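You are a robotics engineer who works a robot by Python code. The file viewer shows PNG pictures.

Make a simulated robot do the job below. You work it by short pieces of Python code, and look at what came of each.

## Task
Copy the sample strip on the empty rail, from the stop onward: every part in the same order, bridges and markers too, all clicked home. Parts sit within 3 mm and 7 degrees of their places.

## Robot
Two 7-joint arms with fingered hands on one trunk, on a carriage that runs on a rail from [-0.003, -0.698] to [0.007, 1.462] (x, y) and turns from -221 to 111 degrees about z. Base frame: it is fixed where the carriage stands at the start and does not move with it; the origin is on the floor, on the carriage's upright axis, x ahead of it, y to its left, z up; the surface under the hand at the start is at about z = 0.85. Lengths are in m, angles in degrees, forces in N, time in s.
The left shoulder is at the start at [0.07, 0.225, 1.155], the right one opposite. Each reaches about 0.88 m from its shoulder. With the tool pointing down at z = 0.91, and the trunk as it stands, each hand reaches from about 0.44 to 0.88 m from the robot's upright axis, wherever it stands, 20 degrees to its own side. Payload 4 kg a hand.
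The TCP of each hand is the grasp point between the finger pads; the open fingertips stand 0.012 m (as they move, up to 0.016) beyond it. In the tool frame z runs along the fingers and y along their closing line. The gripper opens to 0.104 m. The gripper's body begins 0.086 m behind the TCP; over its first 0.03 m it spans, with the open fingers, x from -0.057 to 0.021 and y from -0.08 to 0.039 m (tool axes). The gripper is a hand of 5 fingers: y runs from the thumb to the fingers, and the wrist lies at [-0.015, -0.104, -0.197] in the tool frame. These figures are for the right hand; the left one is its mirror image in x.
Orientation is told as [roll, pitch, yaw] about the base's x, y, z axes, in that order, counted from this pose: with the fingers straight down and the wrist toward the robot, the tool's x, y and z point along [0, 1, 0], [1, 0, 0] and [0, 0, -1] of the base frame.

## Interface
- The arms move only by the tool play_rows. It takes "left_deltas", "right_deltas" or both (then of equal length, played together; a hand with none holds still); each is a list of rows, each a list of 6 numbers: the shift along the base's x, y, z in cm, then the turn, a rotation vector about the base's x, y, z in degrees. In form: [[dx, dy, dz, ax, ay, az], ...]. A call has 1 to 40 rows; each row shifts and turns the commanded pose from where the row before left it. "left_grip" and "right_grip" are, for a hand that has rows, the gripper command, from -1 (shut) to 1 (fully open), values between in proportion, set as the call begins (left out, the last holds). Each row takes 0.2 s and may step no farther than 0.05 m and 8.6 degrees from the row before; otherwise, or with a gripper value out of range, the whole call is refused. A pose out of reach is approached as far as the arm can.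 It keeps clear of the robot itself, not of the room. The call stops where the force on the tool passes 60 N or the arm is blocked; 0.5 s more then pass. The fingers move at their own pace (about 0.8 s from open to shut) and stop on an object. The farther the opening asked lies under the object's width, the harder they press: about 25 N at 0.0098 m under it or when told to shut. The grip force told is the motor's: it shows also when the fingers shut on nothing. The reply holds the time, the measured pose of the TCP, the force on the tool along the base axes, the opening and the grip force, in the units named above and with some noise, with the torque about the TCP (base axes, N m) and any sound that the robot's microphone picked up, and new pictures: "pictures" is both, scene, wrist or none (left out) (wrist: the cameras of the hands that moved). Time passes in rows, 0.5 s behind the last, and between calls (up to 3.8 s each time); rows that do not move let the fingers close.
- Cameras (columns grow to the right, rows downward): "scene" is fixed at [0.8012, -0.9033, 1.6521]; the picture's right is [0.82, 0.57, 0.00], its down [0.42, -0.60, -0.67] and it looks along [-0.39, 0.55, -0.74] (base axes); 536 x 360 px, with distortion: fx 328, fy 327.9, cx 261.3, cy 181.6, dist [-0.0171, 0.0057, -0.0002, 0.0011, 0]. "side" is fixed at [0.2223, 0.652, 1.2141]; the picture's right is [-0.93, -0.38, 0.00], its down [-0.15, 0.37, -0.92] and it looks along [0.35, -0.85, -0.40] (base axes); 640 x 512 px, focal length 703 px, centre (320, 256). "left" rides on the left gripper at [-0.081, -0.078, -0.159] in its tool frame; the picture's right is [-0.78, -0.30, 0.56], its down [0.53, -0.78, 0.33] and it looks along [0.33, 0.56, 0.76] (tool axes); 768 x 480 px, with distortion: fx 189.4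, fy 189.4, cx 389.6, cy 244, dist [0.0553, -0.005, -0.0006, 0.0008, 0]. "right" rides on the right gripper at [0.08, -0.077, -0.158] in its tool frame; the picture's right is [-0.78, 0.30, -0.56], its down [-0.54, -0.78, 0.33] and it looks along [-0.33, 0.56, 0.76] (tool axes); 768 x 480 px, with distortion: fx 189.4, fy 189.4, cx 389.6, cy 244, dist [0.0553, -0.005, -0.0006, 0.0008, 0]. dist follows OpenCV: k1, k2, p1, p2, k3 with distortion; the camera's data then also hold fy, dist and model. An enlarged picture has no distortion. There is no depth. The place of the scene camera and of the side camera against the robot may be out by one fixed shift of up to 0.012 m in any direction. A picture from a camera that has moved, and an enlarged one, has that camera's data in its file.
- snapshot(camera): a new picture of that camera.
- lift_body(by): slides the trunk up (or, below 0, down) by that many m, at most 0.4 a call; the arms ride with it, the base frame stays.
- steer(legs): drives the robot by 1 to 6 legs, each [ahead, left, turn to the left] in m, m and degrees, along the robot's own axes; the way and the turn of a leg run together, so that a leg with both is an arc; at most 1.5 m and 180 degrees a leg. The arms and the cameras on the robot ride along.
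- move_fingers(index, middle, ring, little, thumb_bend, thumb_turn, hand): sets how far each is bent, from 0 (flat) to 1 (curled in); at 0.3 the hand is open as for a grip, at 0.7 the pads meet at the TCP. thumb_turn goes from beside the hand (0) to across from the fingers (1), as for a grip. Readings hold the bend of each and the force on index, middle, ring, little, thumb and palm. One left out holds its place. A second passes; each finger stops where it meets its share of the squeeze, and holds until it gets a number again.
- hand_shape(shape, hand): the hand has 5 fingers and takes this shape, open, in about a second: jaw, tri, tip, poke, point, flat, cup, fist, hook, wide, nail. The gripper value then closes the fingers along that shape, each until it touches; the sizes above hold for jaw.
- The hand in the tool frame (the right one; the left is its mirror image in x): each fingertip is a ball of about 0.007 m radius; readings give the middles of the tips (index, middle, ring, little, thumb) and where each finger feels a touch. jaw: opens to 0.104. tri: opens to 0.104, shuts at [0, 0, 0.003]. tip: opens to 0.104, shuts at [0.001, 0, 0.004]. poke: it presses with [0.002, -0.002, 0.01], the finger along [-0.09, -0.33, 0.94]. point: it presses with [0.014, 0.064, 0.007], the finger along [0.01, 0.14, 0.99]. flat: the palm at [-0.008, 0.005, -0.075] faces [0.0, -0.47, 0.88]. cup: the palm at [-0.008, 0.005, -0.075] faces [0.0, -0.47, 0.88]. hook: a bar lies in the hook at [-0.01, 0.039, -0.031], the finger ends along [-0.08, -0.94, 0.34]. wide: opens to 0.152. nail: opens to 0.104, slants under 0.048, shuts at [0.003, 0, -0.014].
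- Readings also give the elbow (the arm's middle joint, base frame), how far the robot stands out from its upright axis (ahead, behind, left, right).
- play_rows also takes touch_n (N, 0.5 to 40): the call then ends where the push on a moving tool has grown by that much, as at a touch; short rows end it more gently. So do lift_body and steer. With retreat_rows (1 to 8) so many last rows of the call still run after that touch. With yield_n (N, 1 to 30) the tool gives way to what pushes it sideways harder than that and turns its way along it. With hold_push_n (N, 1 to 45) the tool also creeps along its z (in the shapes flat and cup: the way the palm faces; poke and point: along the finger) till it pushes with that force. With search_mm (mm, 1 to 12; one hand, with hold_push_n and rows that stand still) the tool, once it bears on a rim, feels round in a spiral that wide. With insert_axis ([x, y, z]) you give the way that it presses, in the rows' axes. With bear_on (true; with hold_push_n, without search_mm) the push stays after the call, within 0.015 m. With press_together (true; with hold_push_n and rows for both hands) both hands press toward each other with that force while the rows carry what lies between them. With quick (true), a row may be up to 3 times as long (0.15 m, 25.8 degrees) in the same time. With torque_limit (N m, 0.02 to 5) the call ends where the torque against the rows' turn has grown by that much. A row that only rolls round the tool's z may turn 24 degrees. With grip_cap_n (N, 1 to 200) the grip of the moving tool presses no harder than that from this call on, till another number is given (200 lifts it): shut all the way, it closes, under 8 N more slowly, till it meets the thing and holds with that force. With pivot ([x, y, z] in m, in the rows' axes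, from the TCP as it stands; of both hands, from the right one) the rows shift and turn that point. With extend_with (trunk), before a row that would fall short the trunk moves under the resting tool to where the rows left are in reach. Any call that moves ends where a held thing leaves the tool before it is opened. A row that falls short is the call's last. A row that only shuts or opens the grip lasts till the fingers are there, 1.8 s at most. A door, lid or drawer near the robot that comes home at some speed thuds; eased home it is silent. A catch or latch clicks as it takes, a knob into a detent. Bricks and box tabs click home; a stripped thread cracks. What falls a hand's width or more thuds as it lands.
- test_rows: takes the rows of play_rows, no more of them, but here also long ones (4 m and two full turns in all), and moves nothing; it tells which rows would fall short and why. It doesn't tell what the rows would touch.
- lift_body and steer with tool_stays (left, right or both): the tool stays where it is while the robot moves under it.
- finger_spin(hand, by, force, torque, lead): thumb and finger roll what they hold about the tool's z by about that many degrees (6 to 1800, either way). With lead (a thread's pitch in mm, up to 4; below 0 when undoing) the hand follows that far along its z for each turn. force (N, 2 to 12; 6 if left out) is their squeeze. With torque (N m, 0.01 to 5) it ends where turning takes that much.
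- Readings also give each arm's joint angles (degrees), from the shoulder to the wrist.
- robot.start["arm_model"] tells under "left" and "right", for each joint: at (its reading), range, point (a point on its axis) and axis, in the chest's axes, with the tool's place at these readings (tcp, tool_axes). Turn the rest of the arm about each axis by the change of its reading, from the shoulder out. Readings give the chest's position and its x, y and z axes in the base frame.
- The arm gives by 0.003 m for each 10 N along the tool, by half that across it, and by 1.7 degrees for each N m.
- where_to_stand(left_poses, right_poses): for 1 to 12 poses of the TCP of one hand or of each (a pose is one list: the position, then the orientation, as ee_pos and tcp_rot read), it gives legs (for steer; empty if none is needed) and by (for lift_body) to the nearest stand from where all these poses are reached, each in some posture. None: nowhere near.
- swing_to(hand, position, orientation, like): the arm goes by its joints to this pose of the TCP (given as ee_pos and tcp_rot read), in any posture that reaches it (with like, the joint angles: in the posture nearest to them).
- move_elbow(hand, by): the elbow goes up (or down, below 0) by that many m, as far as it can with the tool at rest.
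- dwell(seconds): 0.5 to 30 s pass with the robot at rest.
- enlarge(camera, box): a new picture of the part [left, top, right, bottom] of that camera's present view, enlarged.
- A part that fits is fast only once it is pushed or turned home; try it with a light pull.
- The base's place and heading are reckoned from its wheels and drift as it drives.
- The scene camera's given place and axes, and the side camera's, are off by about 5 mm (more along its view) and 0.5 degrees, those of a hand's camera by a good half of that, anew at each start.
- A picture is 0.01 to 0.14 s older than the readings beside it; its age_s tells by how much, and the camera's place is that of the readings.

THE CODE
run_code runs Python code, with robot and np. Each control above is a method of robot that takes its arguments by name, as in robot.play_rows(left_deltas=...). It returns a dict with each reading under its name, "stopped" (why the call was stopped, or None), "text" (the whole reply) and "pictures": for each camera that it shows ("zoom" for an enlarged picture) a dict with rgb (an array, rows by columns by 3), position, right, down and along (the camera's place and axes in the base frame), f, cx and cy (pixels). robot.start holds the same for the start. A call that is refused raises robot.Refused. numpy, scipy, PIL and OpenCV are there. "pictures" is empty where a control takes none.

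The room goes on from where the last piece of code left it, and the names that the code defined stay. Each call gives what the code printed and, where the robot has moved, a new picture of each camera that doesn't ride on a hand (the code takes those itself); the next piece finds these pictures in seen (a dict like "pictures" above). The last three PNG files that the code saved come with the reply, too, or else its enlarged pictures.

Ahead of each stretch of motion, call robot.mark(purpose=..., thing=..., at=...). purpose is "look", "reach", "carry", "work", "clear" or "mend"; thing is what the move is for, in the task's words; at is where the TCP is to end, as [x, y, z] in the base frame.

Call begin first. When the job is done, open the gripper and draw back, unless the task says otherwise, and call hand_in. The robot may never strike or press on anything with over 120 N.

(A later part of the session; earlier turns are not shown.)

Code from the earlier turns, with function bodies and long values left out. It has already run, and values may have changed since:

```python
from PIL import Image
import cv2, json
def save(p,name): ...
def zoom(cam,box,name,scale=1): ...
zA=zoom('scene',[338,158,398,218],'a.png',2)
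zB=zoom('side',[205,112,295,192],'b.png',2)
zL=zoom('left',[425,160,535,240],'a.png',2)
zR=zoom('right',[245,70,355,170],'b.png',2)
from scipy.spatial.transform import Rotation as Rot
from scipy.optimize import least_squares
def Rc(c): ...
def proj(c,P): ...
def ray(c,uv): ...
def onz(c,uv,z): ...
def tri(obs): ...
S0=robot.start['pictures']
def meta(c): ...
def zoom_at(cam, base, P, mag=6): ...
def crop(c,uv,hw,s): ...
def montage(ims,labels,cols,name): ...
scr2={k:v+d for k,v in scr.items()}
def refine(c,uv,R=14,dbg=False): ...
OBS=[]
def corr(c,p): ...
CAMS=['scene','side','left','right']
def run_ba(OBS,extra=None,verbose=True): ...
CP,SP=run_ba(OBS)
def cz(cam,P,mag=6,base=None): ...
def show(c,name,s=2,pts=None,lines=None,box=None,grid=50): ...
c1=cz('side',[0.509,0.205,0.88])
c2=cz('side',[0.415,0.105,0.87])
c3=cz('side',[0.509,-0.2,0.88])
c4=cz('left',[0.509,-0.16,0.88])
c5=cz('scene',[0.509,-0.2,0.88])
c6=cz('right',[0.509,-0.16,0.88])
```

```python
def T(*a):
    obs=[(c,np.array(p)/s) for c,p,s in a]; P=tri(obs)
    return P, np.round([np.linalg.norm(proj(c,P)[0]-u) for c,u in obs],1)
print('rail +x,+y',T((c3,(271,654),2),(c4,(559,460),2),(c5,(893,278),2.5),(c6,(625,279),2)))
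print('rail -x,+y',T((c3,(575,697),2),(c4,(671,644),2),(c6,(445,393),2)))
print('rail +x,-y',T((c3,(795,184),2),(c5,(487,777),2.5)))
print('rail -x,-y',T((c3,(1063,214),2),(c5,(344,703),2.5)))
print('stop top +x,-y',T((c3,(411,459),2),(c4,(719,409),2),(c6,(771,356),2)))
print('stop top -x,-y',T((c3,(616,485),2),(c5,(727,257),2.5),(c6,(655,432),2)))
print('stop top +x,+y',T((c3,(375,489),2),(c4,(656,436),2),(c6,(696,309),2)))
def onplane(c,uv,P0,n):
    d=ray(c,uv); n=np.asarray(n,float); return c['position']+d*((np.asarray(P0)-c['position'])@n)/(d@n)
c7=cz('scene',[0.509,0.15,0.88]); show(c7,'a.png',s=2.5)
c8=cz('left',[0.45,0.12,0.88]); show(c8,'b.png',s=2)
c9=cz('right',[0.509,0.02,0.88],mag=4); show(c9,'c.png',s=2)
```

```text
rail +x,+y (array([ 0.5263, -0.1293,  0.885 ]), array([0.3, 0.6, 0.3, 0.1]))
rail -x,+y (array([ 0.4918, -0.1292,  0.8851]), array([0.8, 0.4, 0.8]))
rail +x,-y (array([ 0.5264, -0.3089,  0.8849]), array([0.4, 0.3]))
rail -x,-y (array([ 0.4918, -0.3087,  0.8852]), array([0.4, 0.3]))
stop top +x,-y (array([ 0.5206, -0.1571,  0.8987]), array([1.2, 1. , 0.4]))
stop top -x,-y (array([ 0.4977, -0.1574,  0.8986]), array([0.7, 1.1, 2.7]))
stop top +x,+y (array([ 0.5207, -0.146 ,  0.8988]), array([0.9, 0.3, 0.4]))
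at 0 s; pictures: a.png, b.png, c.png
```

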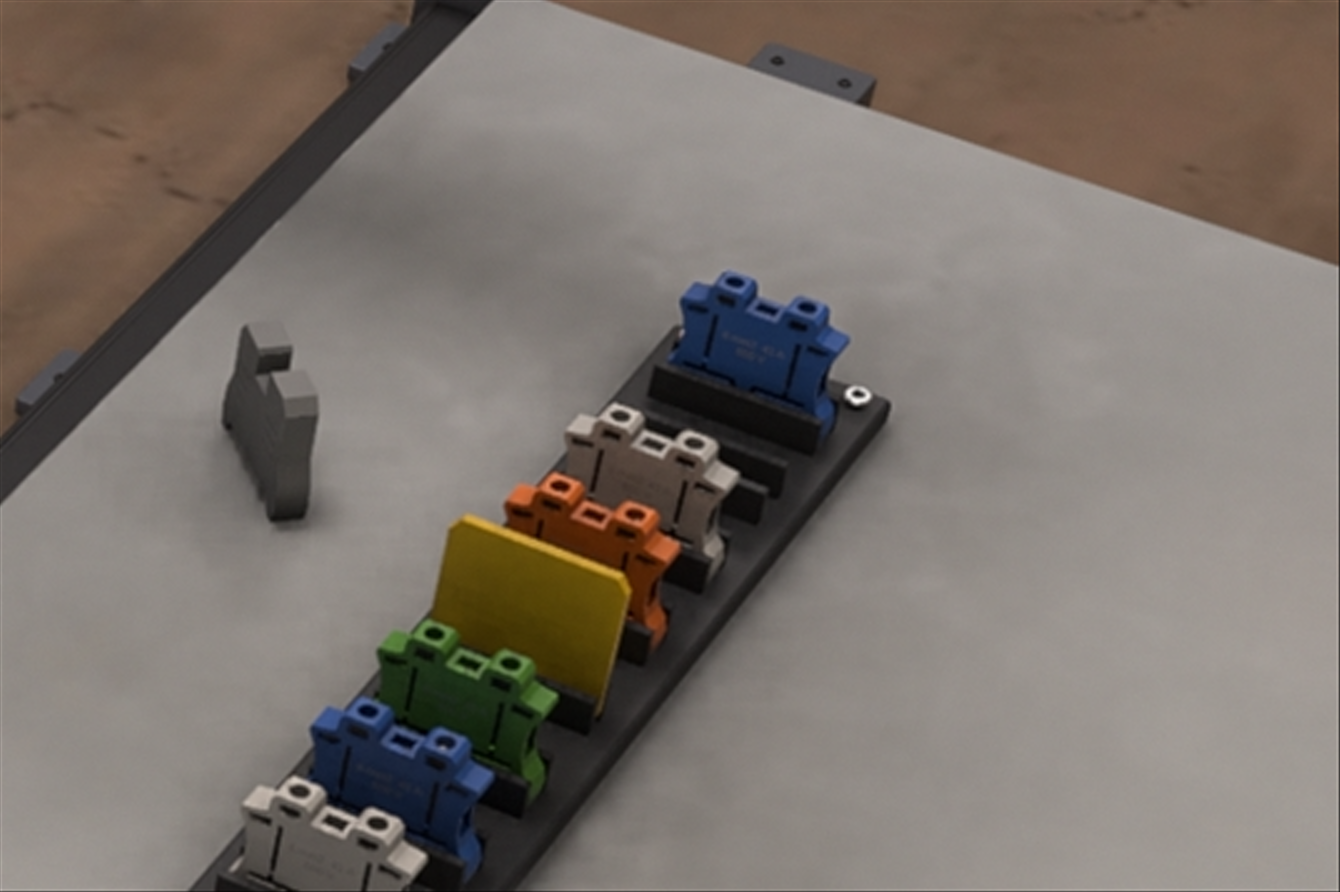

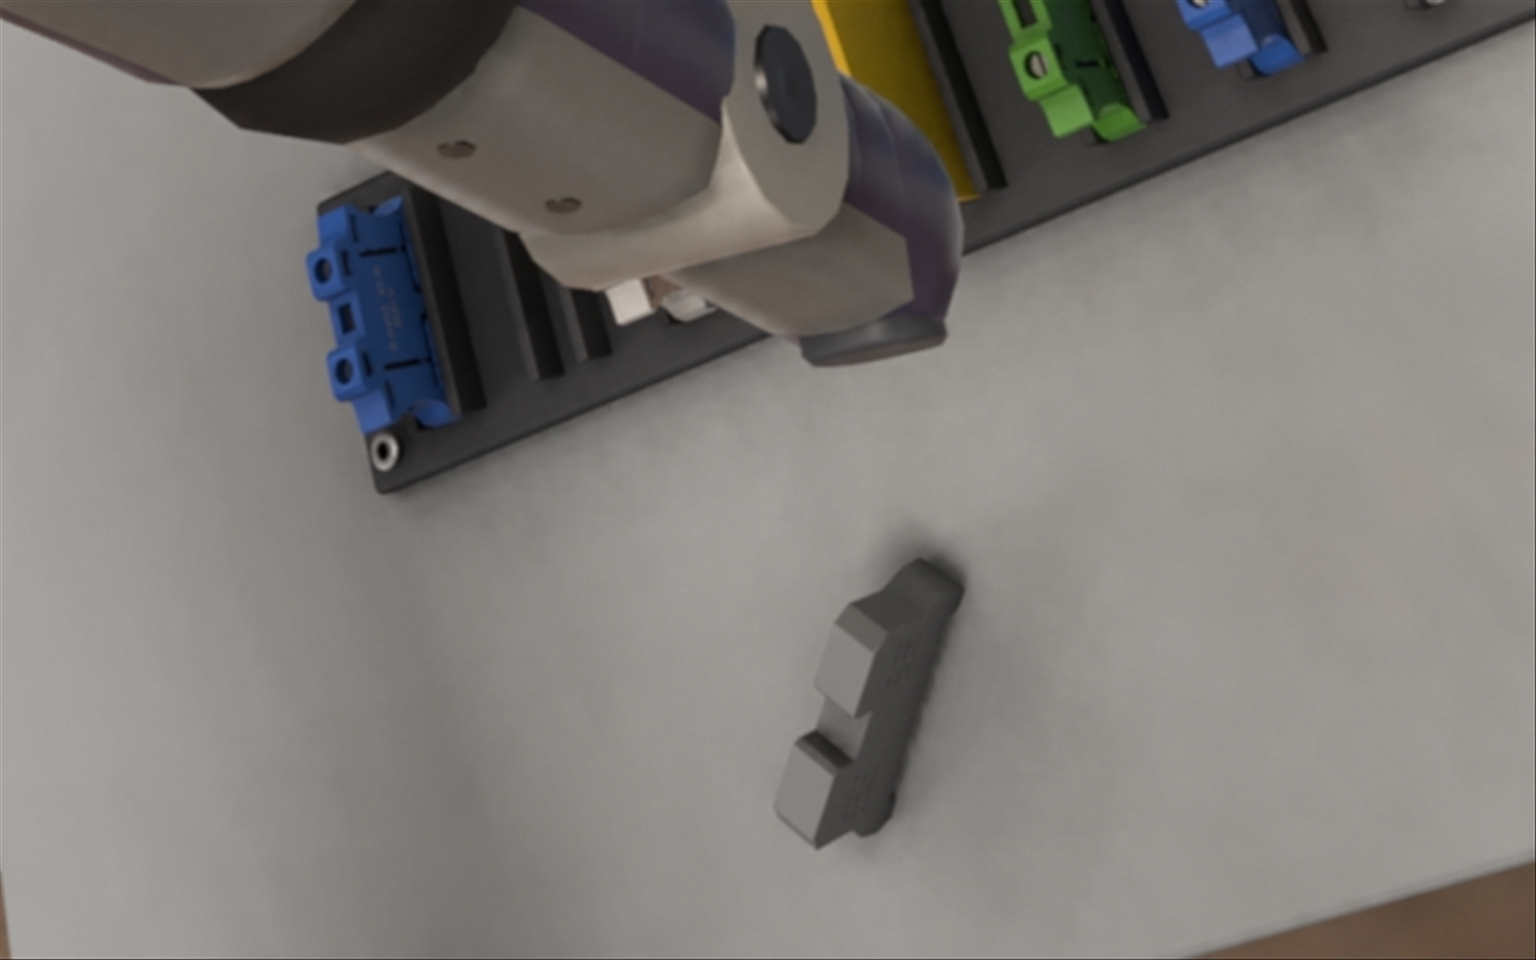

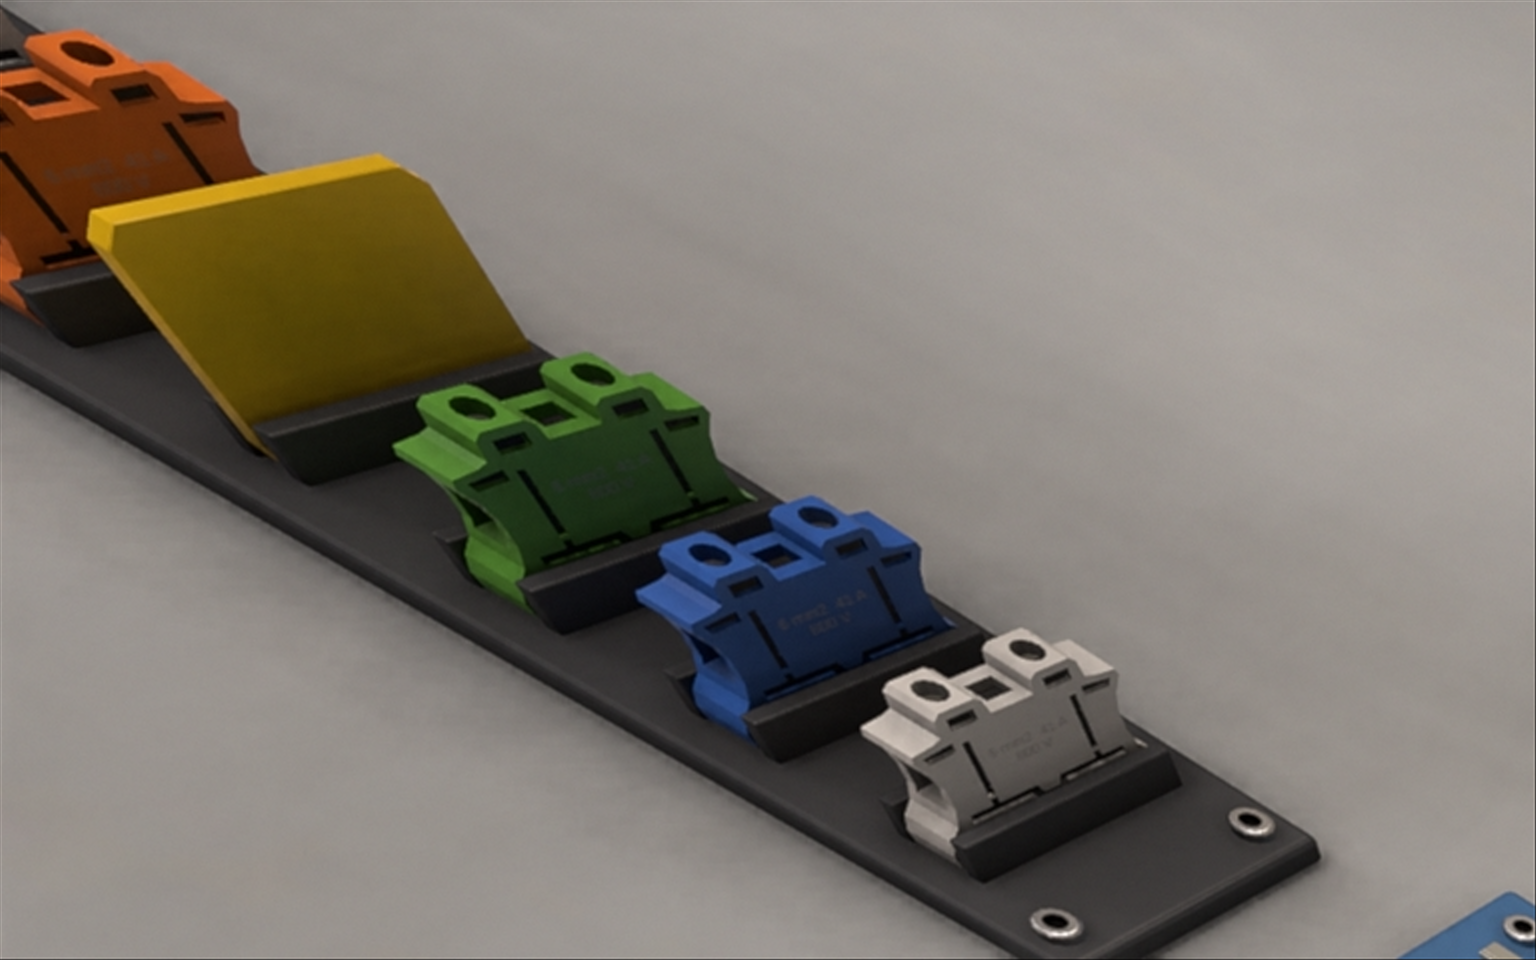

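```python
print('hole+x',T((c1,(489,310),2),(c7,(806,307),2.5),(c8,(322,270),2)))
print('hole-x',T((c1,(737,365),2),(c7,(735,282),2.5),(c8,(343,371),2)))
h1=T((c1,(489,310),2),(c7,(806,307),2.5),(c8,(322,270),2))[0];h2=T((c1,(737,365),2),(c7,(735,282),2.5),(c8,(343,371),2))[0]
ztop=(h1[2]+h2[2])/2
for p in [(478,275),(566,294),(412,329),(504,349),(720,328),(808,346),(661,387),(754,406)]:
    print(p,onz(c1,np.array(p)/2,ztop))
yf=onz(c1,np.array((504,349))/2,ztop)[1]; xc=(h1[0]+h2[0])/2
print('profile')
for p in [(412,329),(399,341),(400,388),(375,393),(325,389),(322,407),(349,452),(366,517),(370,578),(360,626),(504,349),(520,368),(530,408),(642,433),(646,396),(754,406),(769,424),(779,475),(803,492),(859,511),(861,533),(842,578),(833,635),(842,697),(856,745),(893,811),(900,865)]:
    P=onplane(c1,np.array(p)/2,[0,yf,0],[0,1,0]); print(p,round((P[0]-xc)*1000,1),round(P[2],4))
print('clamp')
A=T((c2,(479,349),2),(c8,(835,622),2)); B=T((c2,(586,327),2),(c8,(875,651),2)); C=T((c2,(661,549),2),(c8,(774,806),2)); D=T((c2,(770,527),2),(c8,(815,840),2))
for q in (A,B,C,D): print(q)
```

```text
hole+x (array([0.5196, 0.2063, 0.8951]), array([0.2, 0.1, 0.2]))
hole-x (array([0.4994, 0.2063, 0.895 ]), array([0.9, 0.4, 0.5]))
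(478, 275) [0.5231 0.2022 0.8951]
(566, 294) [0.5158 0.2021 0.8951]
(412, 329) [0.5234 0.2107 0.8951]
(504, 349) [0.5158 0.2106 0.8951]
(720, 328) [0.503  0.2021 0.8951]
(808, 346) [0.4959 0.202  0.8951]
(661, 387) [0.5028 0.2109 0.8951]
(754, 406) [0.4954 0.2107 0.8951]
profile
(412, 329) 13.9 0.895
(399, 341) 15.1 0.8938
(400, 388) 15.4 0.8898
(375, 393) 17.5 0.8889
(325, 389) 21.8 0.8883
(322, 407) 22.2 0.8867
(349, 452) 20.2 0.8834
(366, 517) 19.2 0.8781
(370, 578) 19.3 0.8729
(360, 626) 20.6 0.8685
(504, 349) 6.3 0.8951
(520, 368) 5.1 0.8938
(530, 408) 4.5 0.8906
(642, 433) -4.7 0.8906
(646, 396) -5.2 0.8938
(754, 406) -14.1 0.895
(769, 424) -15.2 0.8938
(779, 475) -15.8 0.8897
(803, 492) -17.6 0.8888
(859, 511) -22.1 0.8883
(861, 533) -22.2 0.8865
(842, 578) -20.4 0.8823
(833, 635) -19.4 0.8774
(842, 697) -19.8 0.8723
(856, 745) -20.7 0.8685
(893, 811) -23.5 0.8636
(900, 865) -23.8 0.8591
clamp
(array([0.4264, 0.111 , 0.8852]), array([0.3, 0.1]))
(array([0.42  , 0.1045, 0.8852]), array([0.2, 0.3]))
(array([0.4027, 0.1352, 0.8854]), array([0. , 0.3]))
(array([0.3961, 0.1287, 0.8852]), array([1.2, 0.4]))
at 0 s; pictures: none, as the robot has not moved
```

```python
zLc=corr(zL,CP['left']); zRc=corr(zR,CP['right']); zAc=corr(zA,CP['scene']); zBc=corr(zB,CP['side'])
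def Tr(*a,R=14):
    return T(*[(c,refine(c,np.array(p)/s,R=R)*s,s) for c,p,s in a])
sB0=Tr((zLc,(181,675),2),(zRc,(497,122),2),(zAc,(846,191),2)); print(sB0)
sB1=Tr((zLc,(1104,47),2),(zRc,(1226,721),2)); print(sB1)
sB3=Tr((zLc,(1342,393),2),(zBc,(1153,735),2),(zRc,(1065,955),2)); print(sB3)
sT0=Tr((zLc,(385,765),2),(zBc,(250,792),2),R=22); print(sT0)
sT1=Tr((zLc,(1122,292),2),(zRc,(1064,752),2),(zAc,(378,591),2)); print(sT1)
ey=sT0[0]-sT1[0]; print(np.linalg.norm(ey)); ey/=np.linalg.norm(ey)
ex=sB1[0]-sB3[0]; print(np.linalg.norm(ex)); ex-=ey*(ex@ey); ex/=np.linalg.norm(ex); ez=np.cross(ex,ey); RS=np.array([ex,ey,ez]).T; print(RS)
def toRail(P): return (P-sT0[0])@RS+SP['T0']
def fromRail(P): return (np.asarray(P)-SP['T0'])@RS.T+sT0[0]
def TS(n,*a):
    P,e=T(*a); print(n,toRail(P),e)
TS('X1 top +x,+y',(zLc,(416,660),2),(zRc,(540,180),2),(zBc,(432,312),2),(zAc,(597,70),2))
TS('X1 top +x,-y',(zLc,(457,636),2),(zRc,(576,208),2),(zBc,(470,296),2))
TS('X1 top -x,+y',(zLc,(511,805),2),(zRc,(456,299),2),(zBc,(655,505),2))
TS('X1 top -x,-y',(zLc,(553,780),2),(zBc,(692,488),2),(zAc,(468,103),2))
TS('X2 top +x,-y',(zLc,(1052,245),2),(zRc,(1039,591),2),(zBc,(941,80),2))
TS('X2 top -x,-y',(zLc,(1160,397),2),(zRc,(966,700),2),(zBc,(1143,253),2),(zAc,(274,379),2))
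TS('X2 top -x,+y',(zLc,(1113,430),2),(zRc,(936,676),2),(zBc,(1115,268),2))
TS('red3 +x,-y',(zLc,(669,577),2),(zBc,(714,280),2))
TS('red3 -x,-y',(zLc,(690,611),2),(zBc,(766,324),2),(zRc,(678,405),2))
TS('red3 -x,+y',(zLc,(565,693),2),(zBc,(660,377),2),(zRc,(569,317),2))
TS('red3 +x,+y',(zLc,(545,660),2),(zBc,(611,333),2),(zRc,(589,290),2))
TS('blue +x,-y',(zLc,(823,478),2),(zBc,(838,222),2),(zRc,(820,478),2))
TS('blue -x,+y',(zLc,(716,598),2),(zBc,(792,311),2),(zRc,(701,421),2))
TS('red2 +x,-y',(zLc,(990,373),2),(zBc,(956,166),2),(zRc,(937,570),2))
TS('red2 -x,+y',(zLc,(925,467),2),(zBc,(944,235),2),(zRc,(859,547),2))
TS('plate1 top +x,-y',(zLc,(624,480),2),(zBc,(593,207),2))
TS('plate2 top +x,-y',(zLc,(826,350),2),(zBc,(752,134),2))
TS('hole white3 -x',(zBc,(738,461),2),(zLc,(684,650),2))
for n,p in enumerate([(494,643),(537,615),(580,587),(622,560),(681,522),(726,492),(772,463),(818,432),(882,391),(930,359),(979,328)]):
    print(n,toRail(onplane(zLc,np.array(p)/2,fromRail([0,0,0.916]),ez)))
```

```text
(array([ 0.745 , -0.1152,  0.9312]), array([0.1, 0.3, 0.3]))
(array([ 0.745 , -0.3227,  0.931 ]), array([0.2, 0.1]))
Traceback (most recent call last):
  File "code15", line 7, in <module>
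    sB3=Tr((zLc,(1342,393),2),(zBc,(1153,735),2),(zRc,(1065,955),2)); print(sB3)
  File "code15", line 4, in Tr
    return T(*[(c,refine(c,np.array(p)/s,R=R)*s,s) for c,p,s in a])
                  ~~~~~~~~~~~~~~~~~~~~~~~~~~~^~
TypeError: unsupported operand type(s) for *: 'NoneType' and 'int'
at 0 s; pictures: none, as the robot has not moved
```

```python
sB3=Tr((zLc,(1342,393),2),(zBc,(1153,735),2),R=20); print(sB3)
sT0=Tr((zLc,(385,765),2),(zBc,(250,792),2),R=22); print(sT0)
sT1=Tr((zLc,(1122,292),2),(zRc,(1064,752),2),(zAc,(378,591),2)); print(sT1)
ey=sT0[0]-sT1[0]; print(np.linalg.norm(ey)); ey/=np.linalg.norm(ey)
ex=sB1[0]-sB3[0]; print(np.linalg.norm(ex)); ex-=ey*(ex@ey); ex/=np.linalg.norm(ex); ez=np.cross(ex,ey); RS=np.array([ex,ey,ez]).T; print(RS)
def toRail(P): return (P-sT0[0])@RS+SP['T0']
def fromRail(P): return (np.asarray(P)-SP['T0'])@RS.T+sT0[0]
def TS(n,*a):
    P,e=T(*a); print(n,toRail(P),e)
TS('X1 top +x,+y',(zLc,(416,660),2),(zRc,(540,180),2),(zBc,(432,312),2),(zAc,(597,70),2))
TS('X1 top +x,-y',(zLc,(457,636),2),(zRc,(576,208),2),(zBc,(470,296),2))
TS('X1 top -x,+y',(zLc,(511,805),2),(zRc,(456,299),2),(zBc,(655,505),2))
TS('X1 top -x,-y',(zLc,(553,780),2),(zBc,(692,488),2),(zAc,(468,103),2))
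TS('X2 top +x,-y',(zLc,(1052,245),2),(zRc,(1039,591),2),(zBc,(941,80),2))
TS('X2 top -x,-y',(zLc,(1160,397),2),(zRc,(966,700),2),(zBc,(1143,253),2),(zAc,(274,379),2))
TS('X2 top -x,+y',(zLc,(1113,430),2),(zRc,(936,676),2),(zBc,(1115,268),2))
TS('red3 +x,-y',(zLc,(669,577),2),(zBc,(714,280),2))
TS('red3 -x,-y',(zLc,(690,611),2),(zBc,(766,324),2),(zRc,(678,405),2))
TS('red3 -x,+y',(zLc,(565,693),2),(zBc,(660,377),2),(zRc,(569,317),2))
TS('red3 +x,+y',(zLc,(545,660),2),(zBc,(611,333),2),(zRc,(589,290),2))
TS('blue +x,-y',(zLc,(823,478),2),(zBc,(838,222),2),(zRc,(820,478),2))
TS('blue -x,+y',(zLc,(716,598),2),(zBc,(792,311),2),(zRc,(701,421),2))
TS('red2 +x,-y',(zLc,(990,373),2),(zBc,(956,166),2),(zRc,(937,570),2))
TS('red2 -x,+y',(zLc,(925,467),2),(zBc,(944,235),2),(zRc,(859,547),2))
TS('plate1 top +x,-y',(zLc,(624,480),2),(zBc,(593,207),2))
TS('plate2 top +x,-y',(zLc,(826,350),2),(zBc,(752,134),2))
TS('hole white3 -x',(zBc,(738,461),2),(zLc,(684,650),2))
for n,p in enumerate([(494,643),(537,615),(580,587),(622,560),(681,522),(726,492),(772,463),(818,432),(882,391),(930,359),(979,328)]):
    print(n,toRail(onplane(zLc,np.array(p)/2,fromRail([0,0,0.918]),ez)))
```

```text
(array([ 0.6796, -0.3226,  0.8852]), array([0.2, 0.3]))
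(array([ 0.7001, -0.1411,  0.9257]), array([0.1, 0.4]))
(array([ 0.6999, -0.2967,  0.9259]), array([0.2, 0.4, 0.4]))
0.15560638020499612
0.0798691526675643
[[ 0.8191  0.0018 -0.5737]
 [-0.0006  1.      0.0023]
 [ 0.5737 -0.0016  0.8191]]
X1 top +x,+y [ 0.5252 -0.1585  0.9303] [0.2 0.9 1.6 1.1]
X1 top +x,-y [ 0.525  -0.1668  0.9302] [0.6 1.1 1.1]
X1 top -x,+y [ 0.4934 -0.1584  0.9301] [1.3 1.  0.6]
X1 top -x,-y [ 0.4932 -0.1666  0.9297] [1.2 1.2 0.8]
X2 top +x,-y [ 0.5248 -0.28    0.9295] [1.5 0.8 0.9]
X2 top -x,-y [ 0.4937 -0.28    0.93  ] [0.1 2.  1.6 1.9]
X2 top -x,+y [ 0.4935 -0.2723  0.9295] [2.1 1.2 0.6]
red3 +x,-y [ 0.513  -0.2019  0.9318] [0.4 0.9]
red3 -x,-y [ 0.5056 -0.202   0.9315] [1.  1.  0.9]
red3 -x,+y [ 0.5055 -0.177   0.9318] [0.8 0.7 0.7]
red3 +x,+y [ 0.5126 -0.1773  0.9319] [0.9 0.5 0.6]
blue +x,-y [ 0.5128 -0.2316  0.9315] [1.3 1.4 1.2]
blue -x,+y [ 0.5054 -0.207   0.9321] [2.1 1.  1.7]
red2 +x,-y [ 0.5128 -0.2611  0.9319] [0.6 0.5 0.3]
red2 -x,+y [ 0.5055 -0.2455  0.932 ] [1.9 1.1 1.2]
plate1 top +x,-y [ 0.5309 -0.2055  0.9269] [2.4 3.9]
plate2 top +x,-y [ 0.5306 -0.2436  0.9269] [1.6 2.3]
hole white3 -x [ 0.4992 -0.1982  0.9187] [0.3 0.3]
0 [ 0.5194 -0.1717  0.918 ]
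1 [ 0.5194 -0.1807  0.918 ]
2 [ 0.5194 -0.1896  0.918 ]
3 [ 0.5194 -0.1981  0.918 ]
4 [ 0.5194 -0.2099  0.918 ]
5 [ 0.5195 -0.2188  0.918 ]
6 [ 0.5194 -0.2277  0.918 ]
7 [ 0.5195 -0.2366  0.918 ]
8 [ 0.5194 -0.2486  0.918 ]
9 [ 0.5196 -0.2576  0.918 ]
10 [ 0.5194 -0.2664  0.918 ]
at 0 s; pictures: none, as the robot has not moved
```

```python
d1=cz('scene',[0.635,-0.40,0.86]); show(d1,'a.png',s=2.5)
d2=cz('side',[0.635,-0.43,0.86]); show(d2,'b.png',s=2)
d3=cz('right',[0.635,-0.42,0.86]); show(d3,'c.png',s=2)
```

```text
at 0 s; pictures: a.png, b.png, c.png
```

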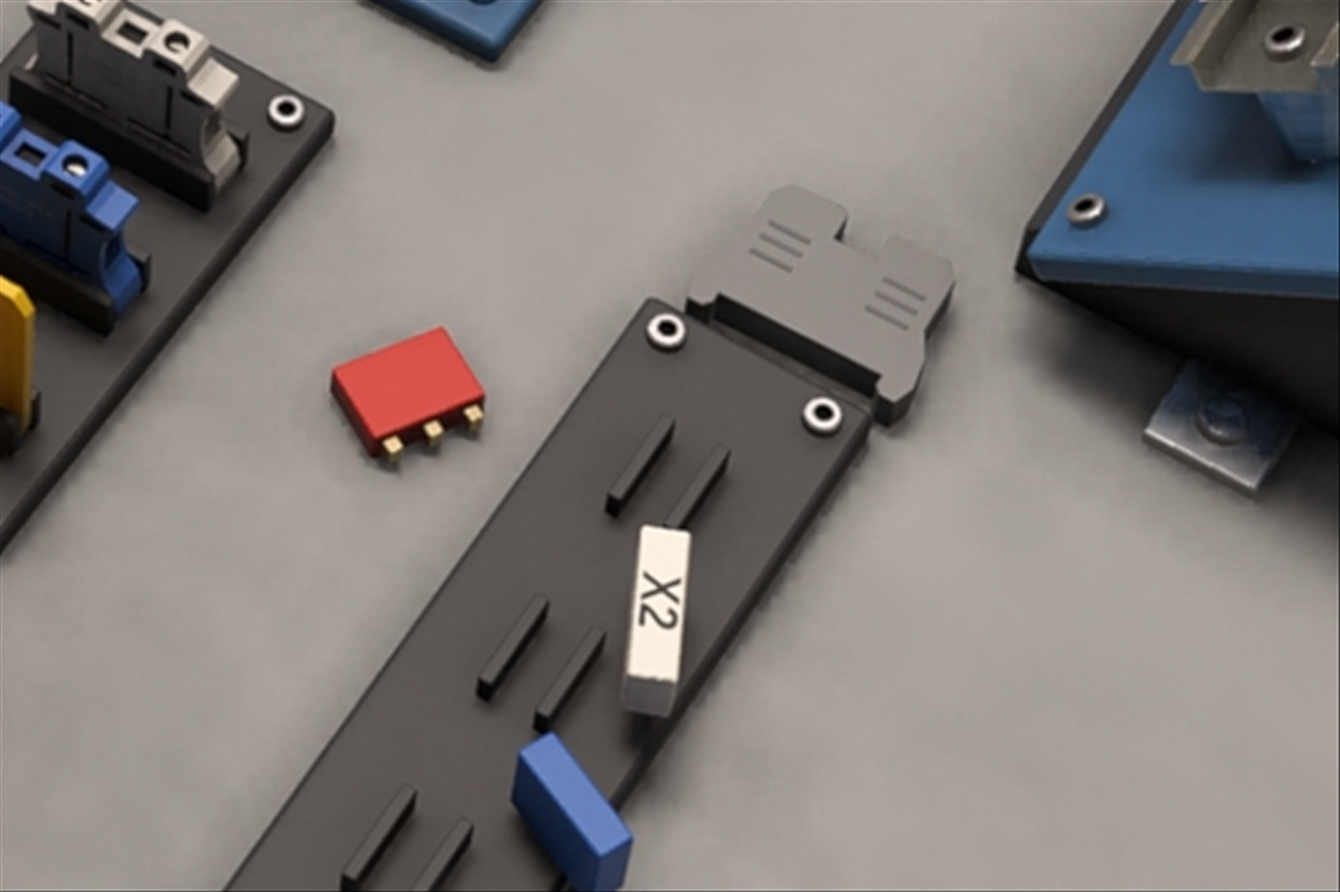

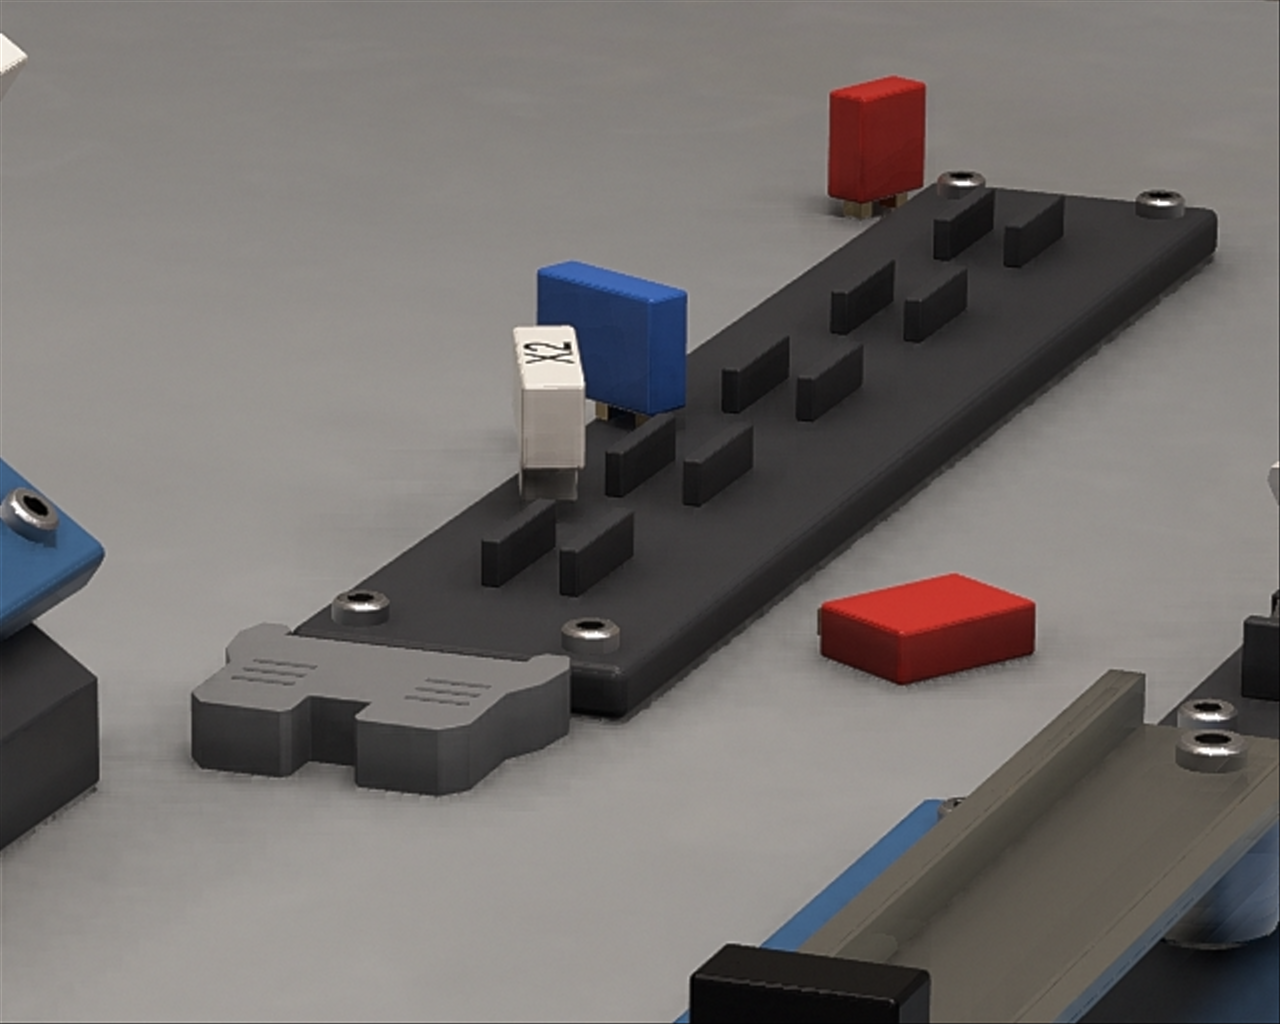

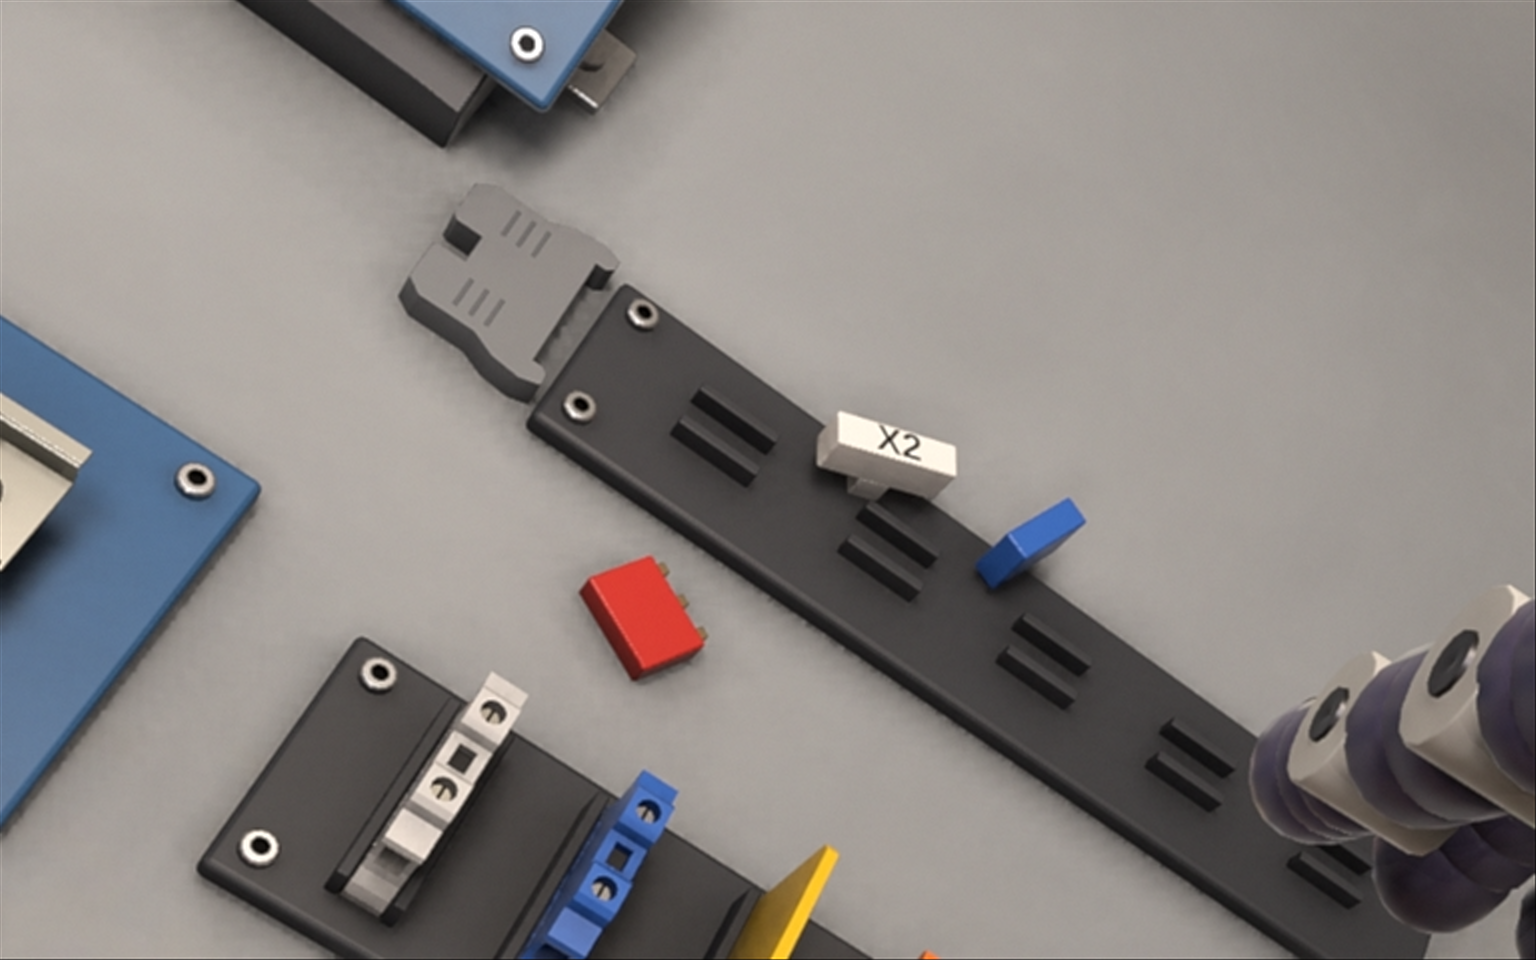

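```python
def P_(n,*a):
    P,e=T(*a); print(n,P,e); return P
x2=[P_('X2',(d1,(641,526),2.5),(d2,(584,387),2),(d3,(833,440),2)),
P_('X2',(d1,(691,530),2.5),(d2,(524,388),2),(d3,(840,411),2)),
P_('X2',(d1,(679,682),2.5),(d2,(513,326),2),(d3,(955,447),2)),
P_('X2',(d1,(625,675),2.5),(d2,(574,326),2),(d3,(956,476),2))]
bb=[P_('blue',(d1,(519,751),2.5),(d2,(687,290),2),(d3,(1025,558),2)),
P_('blue',(d1,(553,732),2.5),(d2,(651,301),2),(d3,(1008,536),2)),
P_('blue',(d1,(633,838),2.5),(d2,(538,270),2),(d3,(1070,497),2)),
P_('blue',(d1,(599,857),2.5),(d2,(572,261),2),(d3,(1086,519),2))]
r3=[P_('red3',(d1,(331,372),2.5),(d2,(1035,600),2),(d3,(644,671),2)),
P_('red3',(d1,(442,326),2.5),(d2,(901,632),2),(d3,(588,581),2)),
P_('red3',(d1,(486,392),2.5),(d2,(821,603),2),(d3,(652,555),2)),
P_('red3',(d1,(374,441),2.5),(d2,(955,573),2),(d3,(705,644),2))]
P_('clamp top -x',(d1,(794,184),2.5),(d2,(438,730),2),(d3,(412,268),2))
P_('clamp top +x',(d1,(950,260),2.5),(d2,(198,702),2),(d3,(477,184),2))
zc2=0.8605
for p in [(794,184),(776,187),(846,207),(838,238),(879,256),(893,233),(950,260),(955,276),(927,333),(925,360),(910,396),(891,403),(876,394),(881,376),(720,292),(705,305),(688,296),(693,272),(720,248),(745,236)]:
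    print(p,onz(d1,np.array(p)/2.5,zc2))
d4=cz('scene',[0.60,-0.68,0.86],mag=4); show(d4,'a.png',s=2.5)
d5=cz('side',[0.52,-0.62,0.87]); show(d5,'b.png',s=2)
d6=cz('left',[0.66,-0.62,0.86]); show(d6,'c.png',s=1.5)
```

```text
X2 [ 0.6431 -0.4288  0.8774] [1.1 1.4 1.3]
X2 [ 0.6512 -0.4257  0.8779] [1.  1.1 0.8]
X2 [ 0.6644 -0.4545  0.8778] [0.9 0.7 0.8]
X2 [ 0.6562 -0.4584  0.8779] [0.6 0.4 0.6]
blue [ 0.648  -0.4829  0.8779] [0.3 0.4 0.4]
blue [ 0.651  -0.4763  0.8777] [0.8 0.6 0.8]
blue [ 0.6731 -0.4863  0.8779] [0.2 0.5 0.3]
blue [ 0.6701 -0.4927  0.8779] [0.4 0.3 0.6]
red3 [ 0.5724 -0.4203  0.8567] [0.4 1.4 1.1]
red3 [ 0.5845 -0.3992  0.8567] [0.6 1.4 1.3]
red3 [ 0.5996 -0.4079  0.8571] [0.6 0.7 0.5]
red3 [ 0.5874 -0.4291  0.8567] [0.4 0.5 0.5]
clamp top -x [ 0.6259 -0.3307  0.8589] [0.9 2.5 2.3]
clamp top +x [ 0.6594 -0.3298  0.8584] [0.5 0.9 0.7]
(794, 184) [ 0.6259 -0.3322  0.8605]
(776, 187) [ 0.6233 -0.3349  0.8605]
(846, 207) [ 0.637  -0.3313  0.8605]
(838, 238) [ 0.6392 -0.3389  0.8605]
(879, 256) [ 0.6478 -0.3381  0.8605]
(893, 233) [ 0.6475 -0.3316  0.8605]
(950, 260) [ 0.6597 -0.331   0.8605]
(955, 276) [ 0.6622 -0.3339  0.8605]
(927, 333) [ 0.6638 -0.3491  0.8605]
(925, 360) [ 0.6663 -0.3549  0.8605]
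(910, 396) [ 0.6677 -0.364   0.8605]
(891, 403) [ 0.6655 -0.3675  0.8605]
(876, 394) [ 0.6622 -0.3673  0.8605]
(881, 376) [ 0.6611 -0.3631  0.8605]
(720, 292) [ 0.6263 -0.3635  0.8605]
(705, 305) [ 0.6253 -0.3679  0.8605]
(688, 296) [ 0.6216 -0.3679  0.8605]
(693, 272) [ 0.6197 -0.3623  0.8605]
(720, 248) [ 0.6213 -0.3543  0.8605]
(745, 236) [ 0.6239 -0.3489  0.8605]
at 0 s; pictures: a.png, b.png, c.png
```

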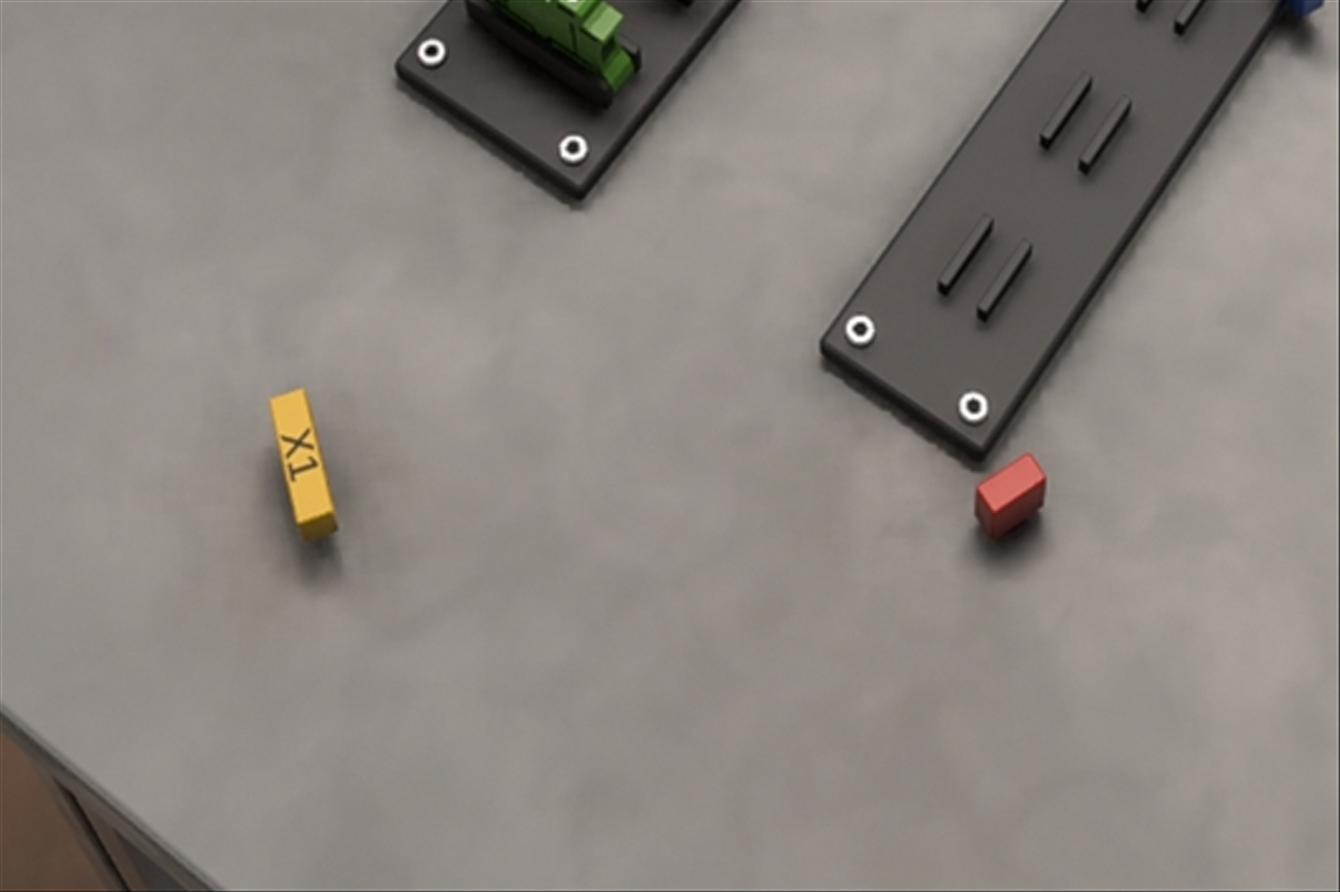

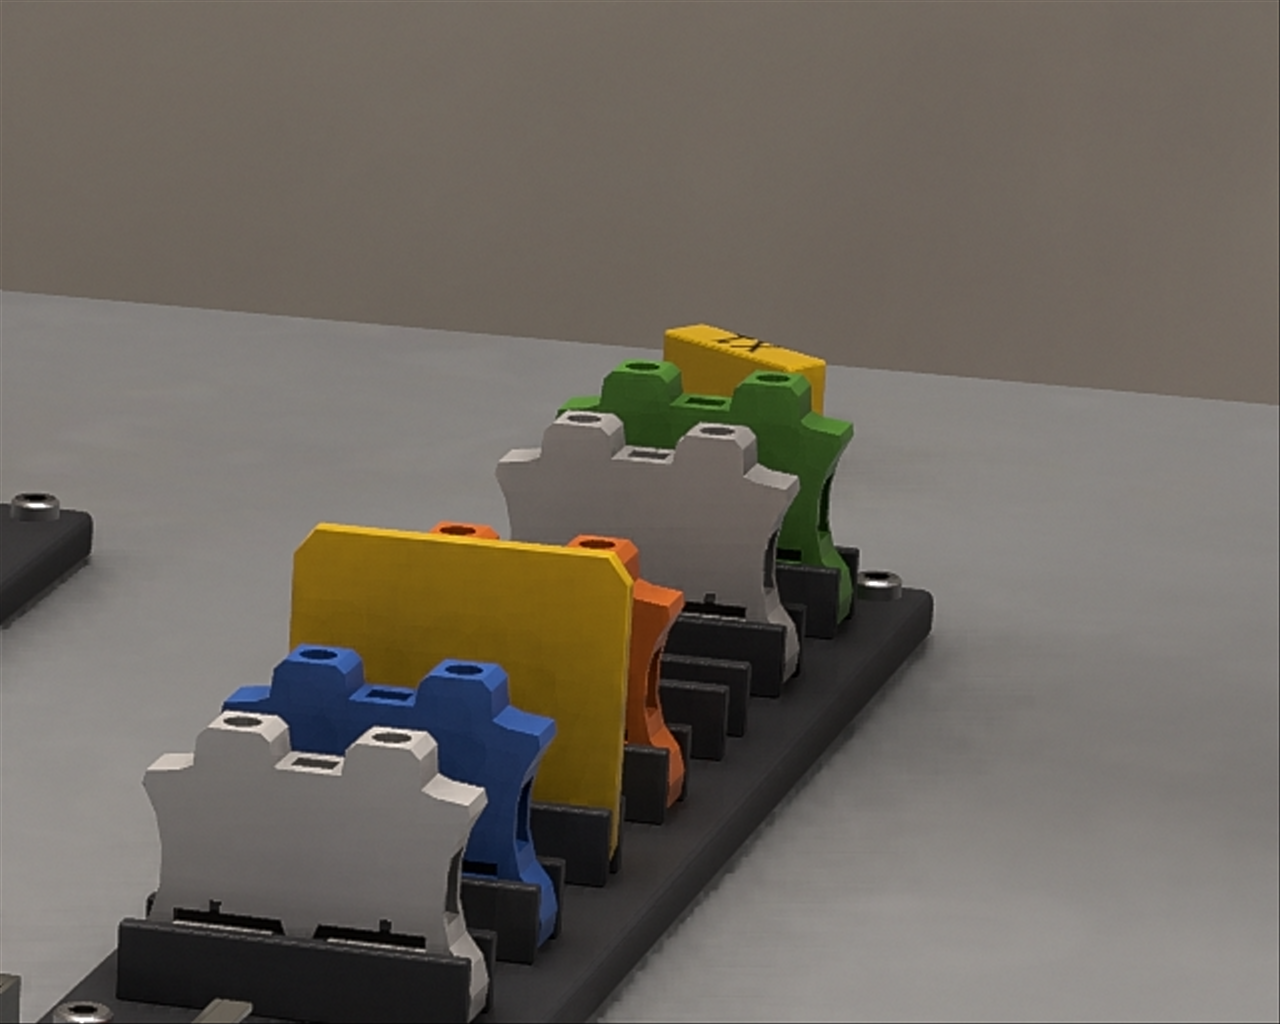

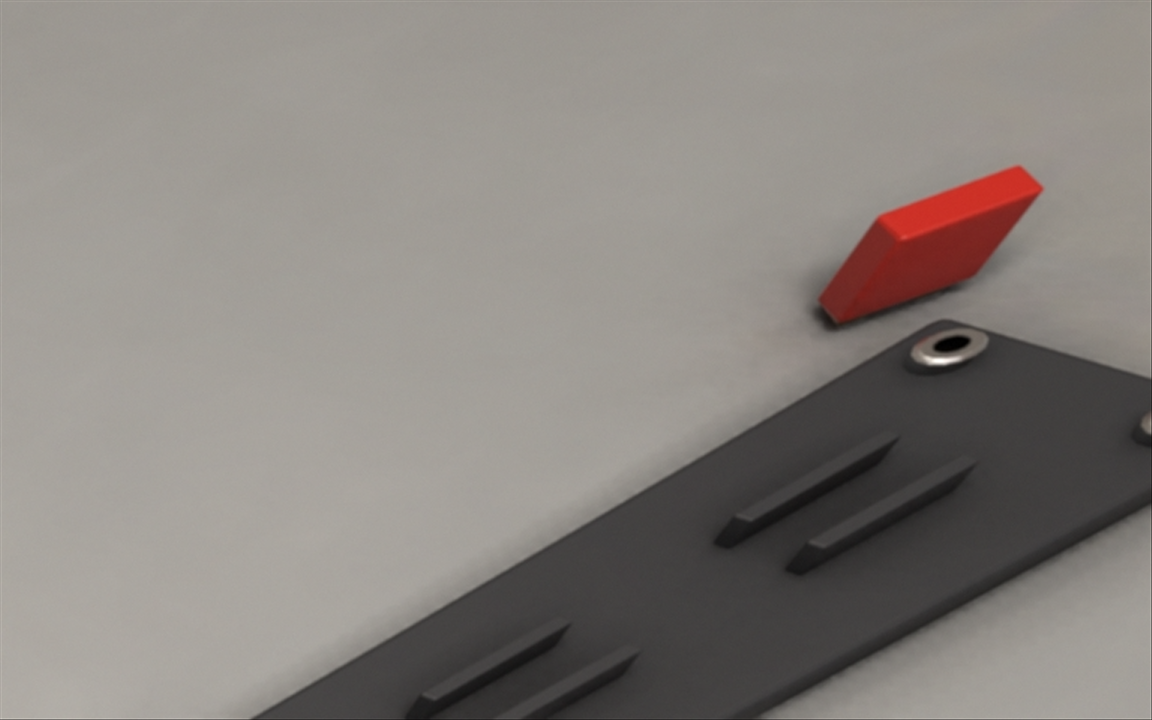

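```python
x1=[P_('X1',(d4,(270,398),2.5),(d5,(825,362),2)),P_('X1',(d4,(302,388),2.5),(d5,(790,367),2)),
P_('X1',(d4,(334,511),2.5),(d5,(664,330),2)),P_('X1',(d4,(300,523),2.5),(d5,(702,323),2))]
r2=[P_('r2',(d4,(1030,453),2.5),(d2,(864,98),2),(d6,(898,238),1.5)),P_('r2',(d4,(1046,476),2.5),(d2,(829,92),2),(d6,(880,216),1.5)),
P_('r2',(d4,(993,513),2.5),(d2,(893,76),2),(d6,(1020,165),1.5)),P_('r2',(d4,(976,489),2.5),(d2,(926,82),2),(d6,(1044,188),1.5))]
# racks: overlay nominal outline
TP=np.array([(-23.8,0),(-23.8,6.3),(-20.7,11.2),(-19.3,15.5),(-19.3,20.5),(-20.3,25.5),(-22.2,29.3),(-22,31),(-17.5,31.6),(-15.5,32.5),(-15.1,36.5),(-14,37.7),(-6.3,37.7),(-5.1,36.5),(-4.6,33.3)])
TP=np.r_[TP,TP[::-1]*[-1,1]]/1000
def term_lines(P,yaw=0,t=0.0088,prof=TP,R=None):
    R=Rot.from_euler('z',yaw,degrees=True).as_matrix() if R is None else R
    a=np.c_[prof[:,0],np.full(len(prof),t/2),prof[:,1]]; b=a*[1,-1,1]
    return [q@R.T+P for q in (a,b)]
e1=cz('scene',[0.509,-0.44,0.88]); e2=cz('scene',[0.509,-0.57,0.88])
show(e1,'a.png',s=2.5); show(e2,'b.png',s=2.5)
e3=cz('side',[0.509,0.03,0.88],mag=4); show(e3,'c.png',s=2)
```

```text
X1 [ 0.5158 -0.7297  0.8699] [0.1 0.3]
X1 [ 0.5204 -0.7235  0.87  ] [0.3 0.2]
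X1 [ 0.5463 -0.7415  0.87  ] [0.4 0.3]
X1 [ 0.5415 -0.7483  0.8701] [0.5 0.6]
r2 [ 0.6748 -0.6351  0.87  ] [0.2 1.  1.7]
r2 [ 0.681  -0.6376  0.8699] [0.2 1.  1.6]
r2 [ 0.6752 -0.6521  0.8698] [0.1 0.5 0.6]
r2 [ 0.6687 -0.6496  0.8698] [0.2 0.7 0.8]
at 0 s; pictures: a.png, b.png, c.png
```

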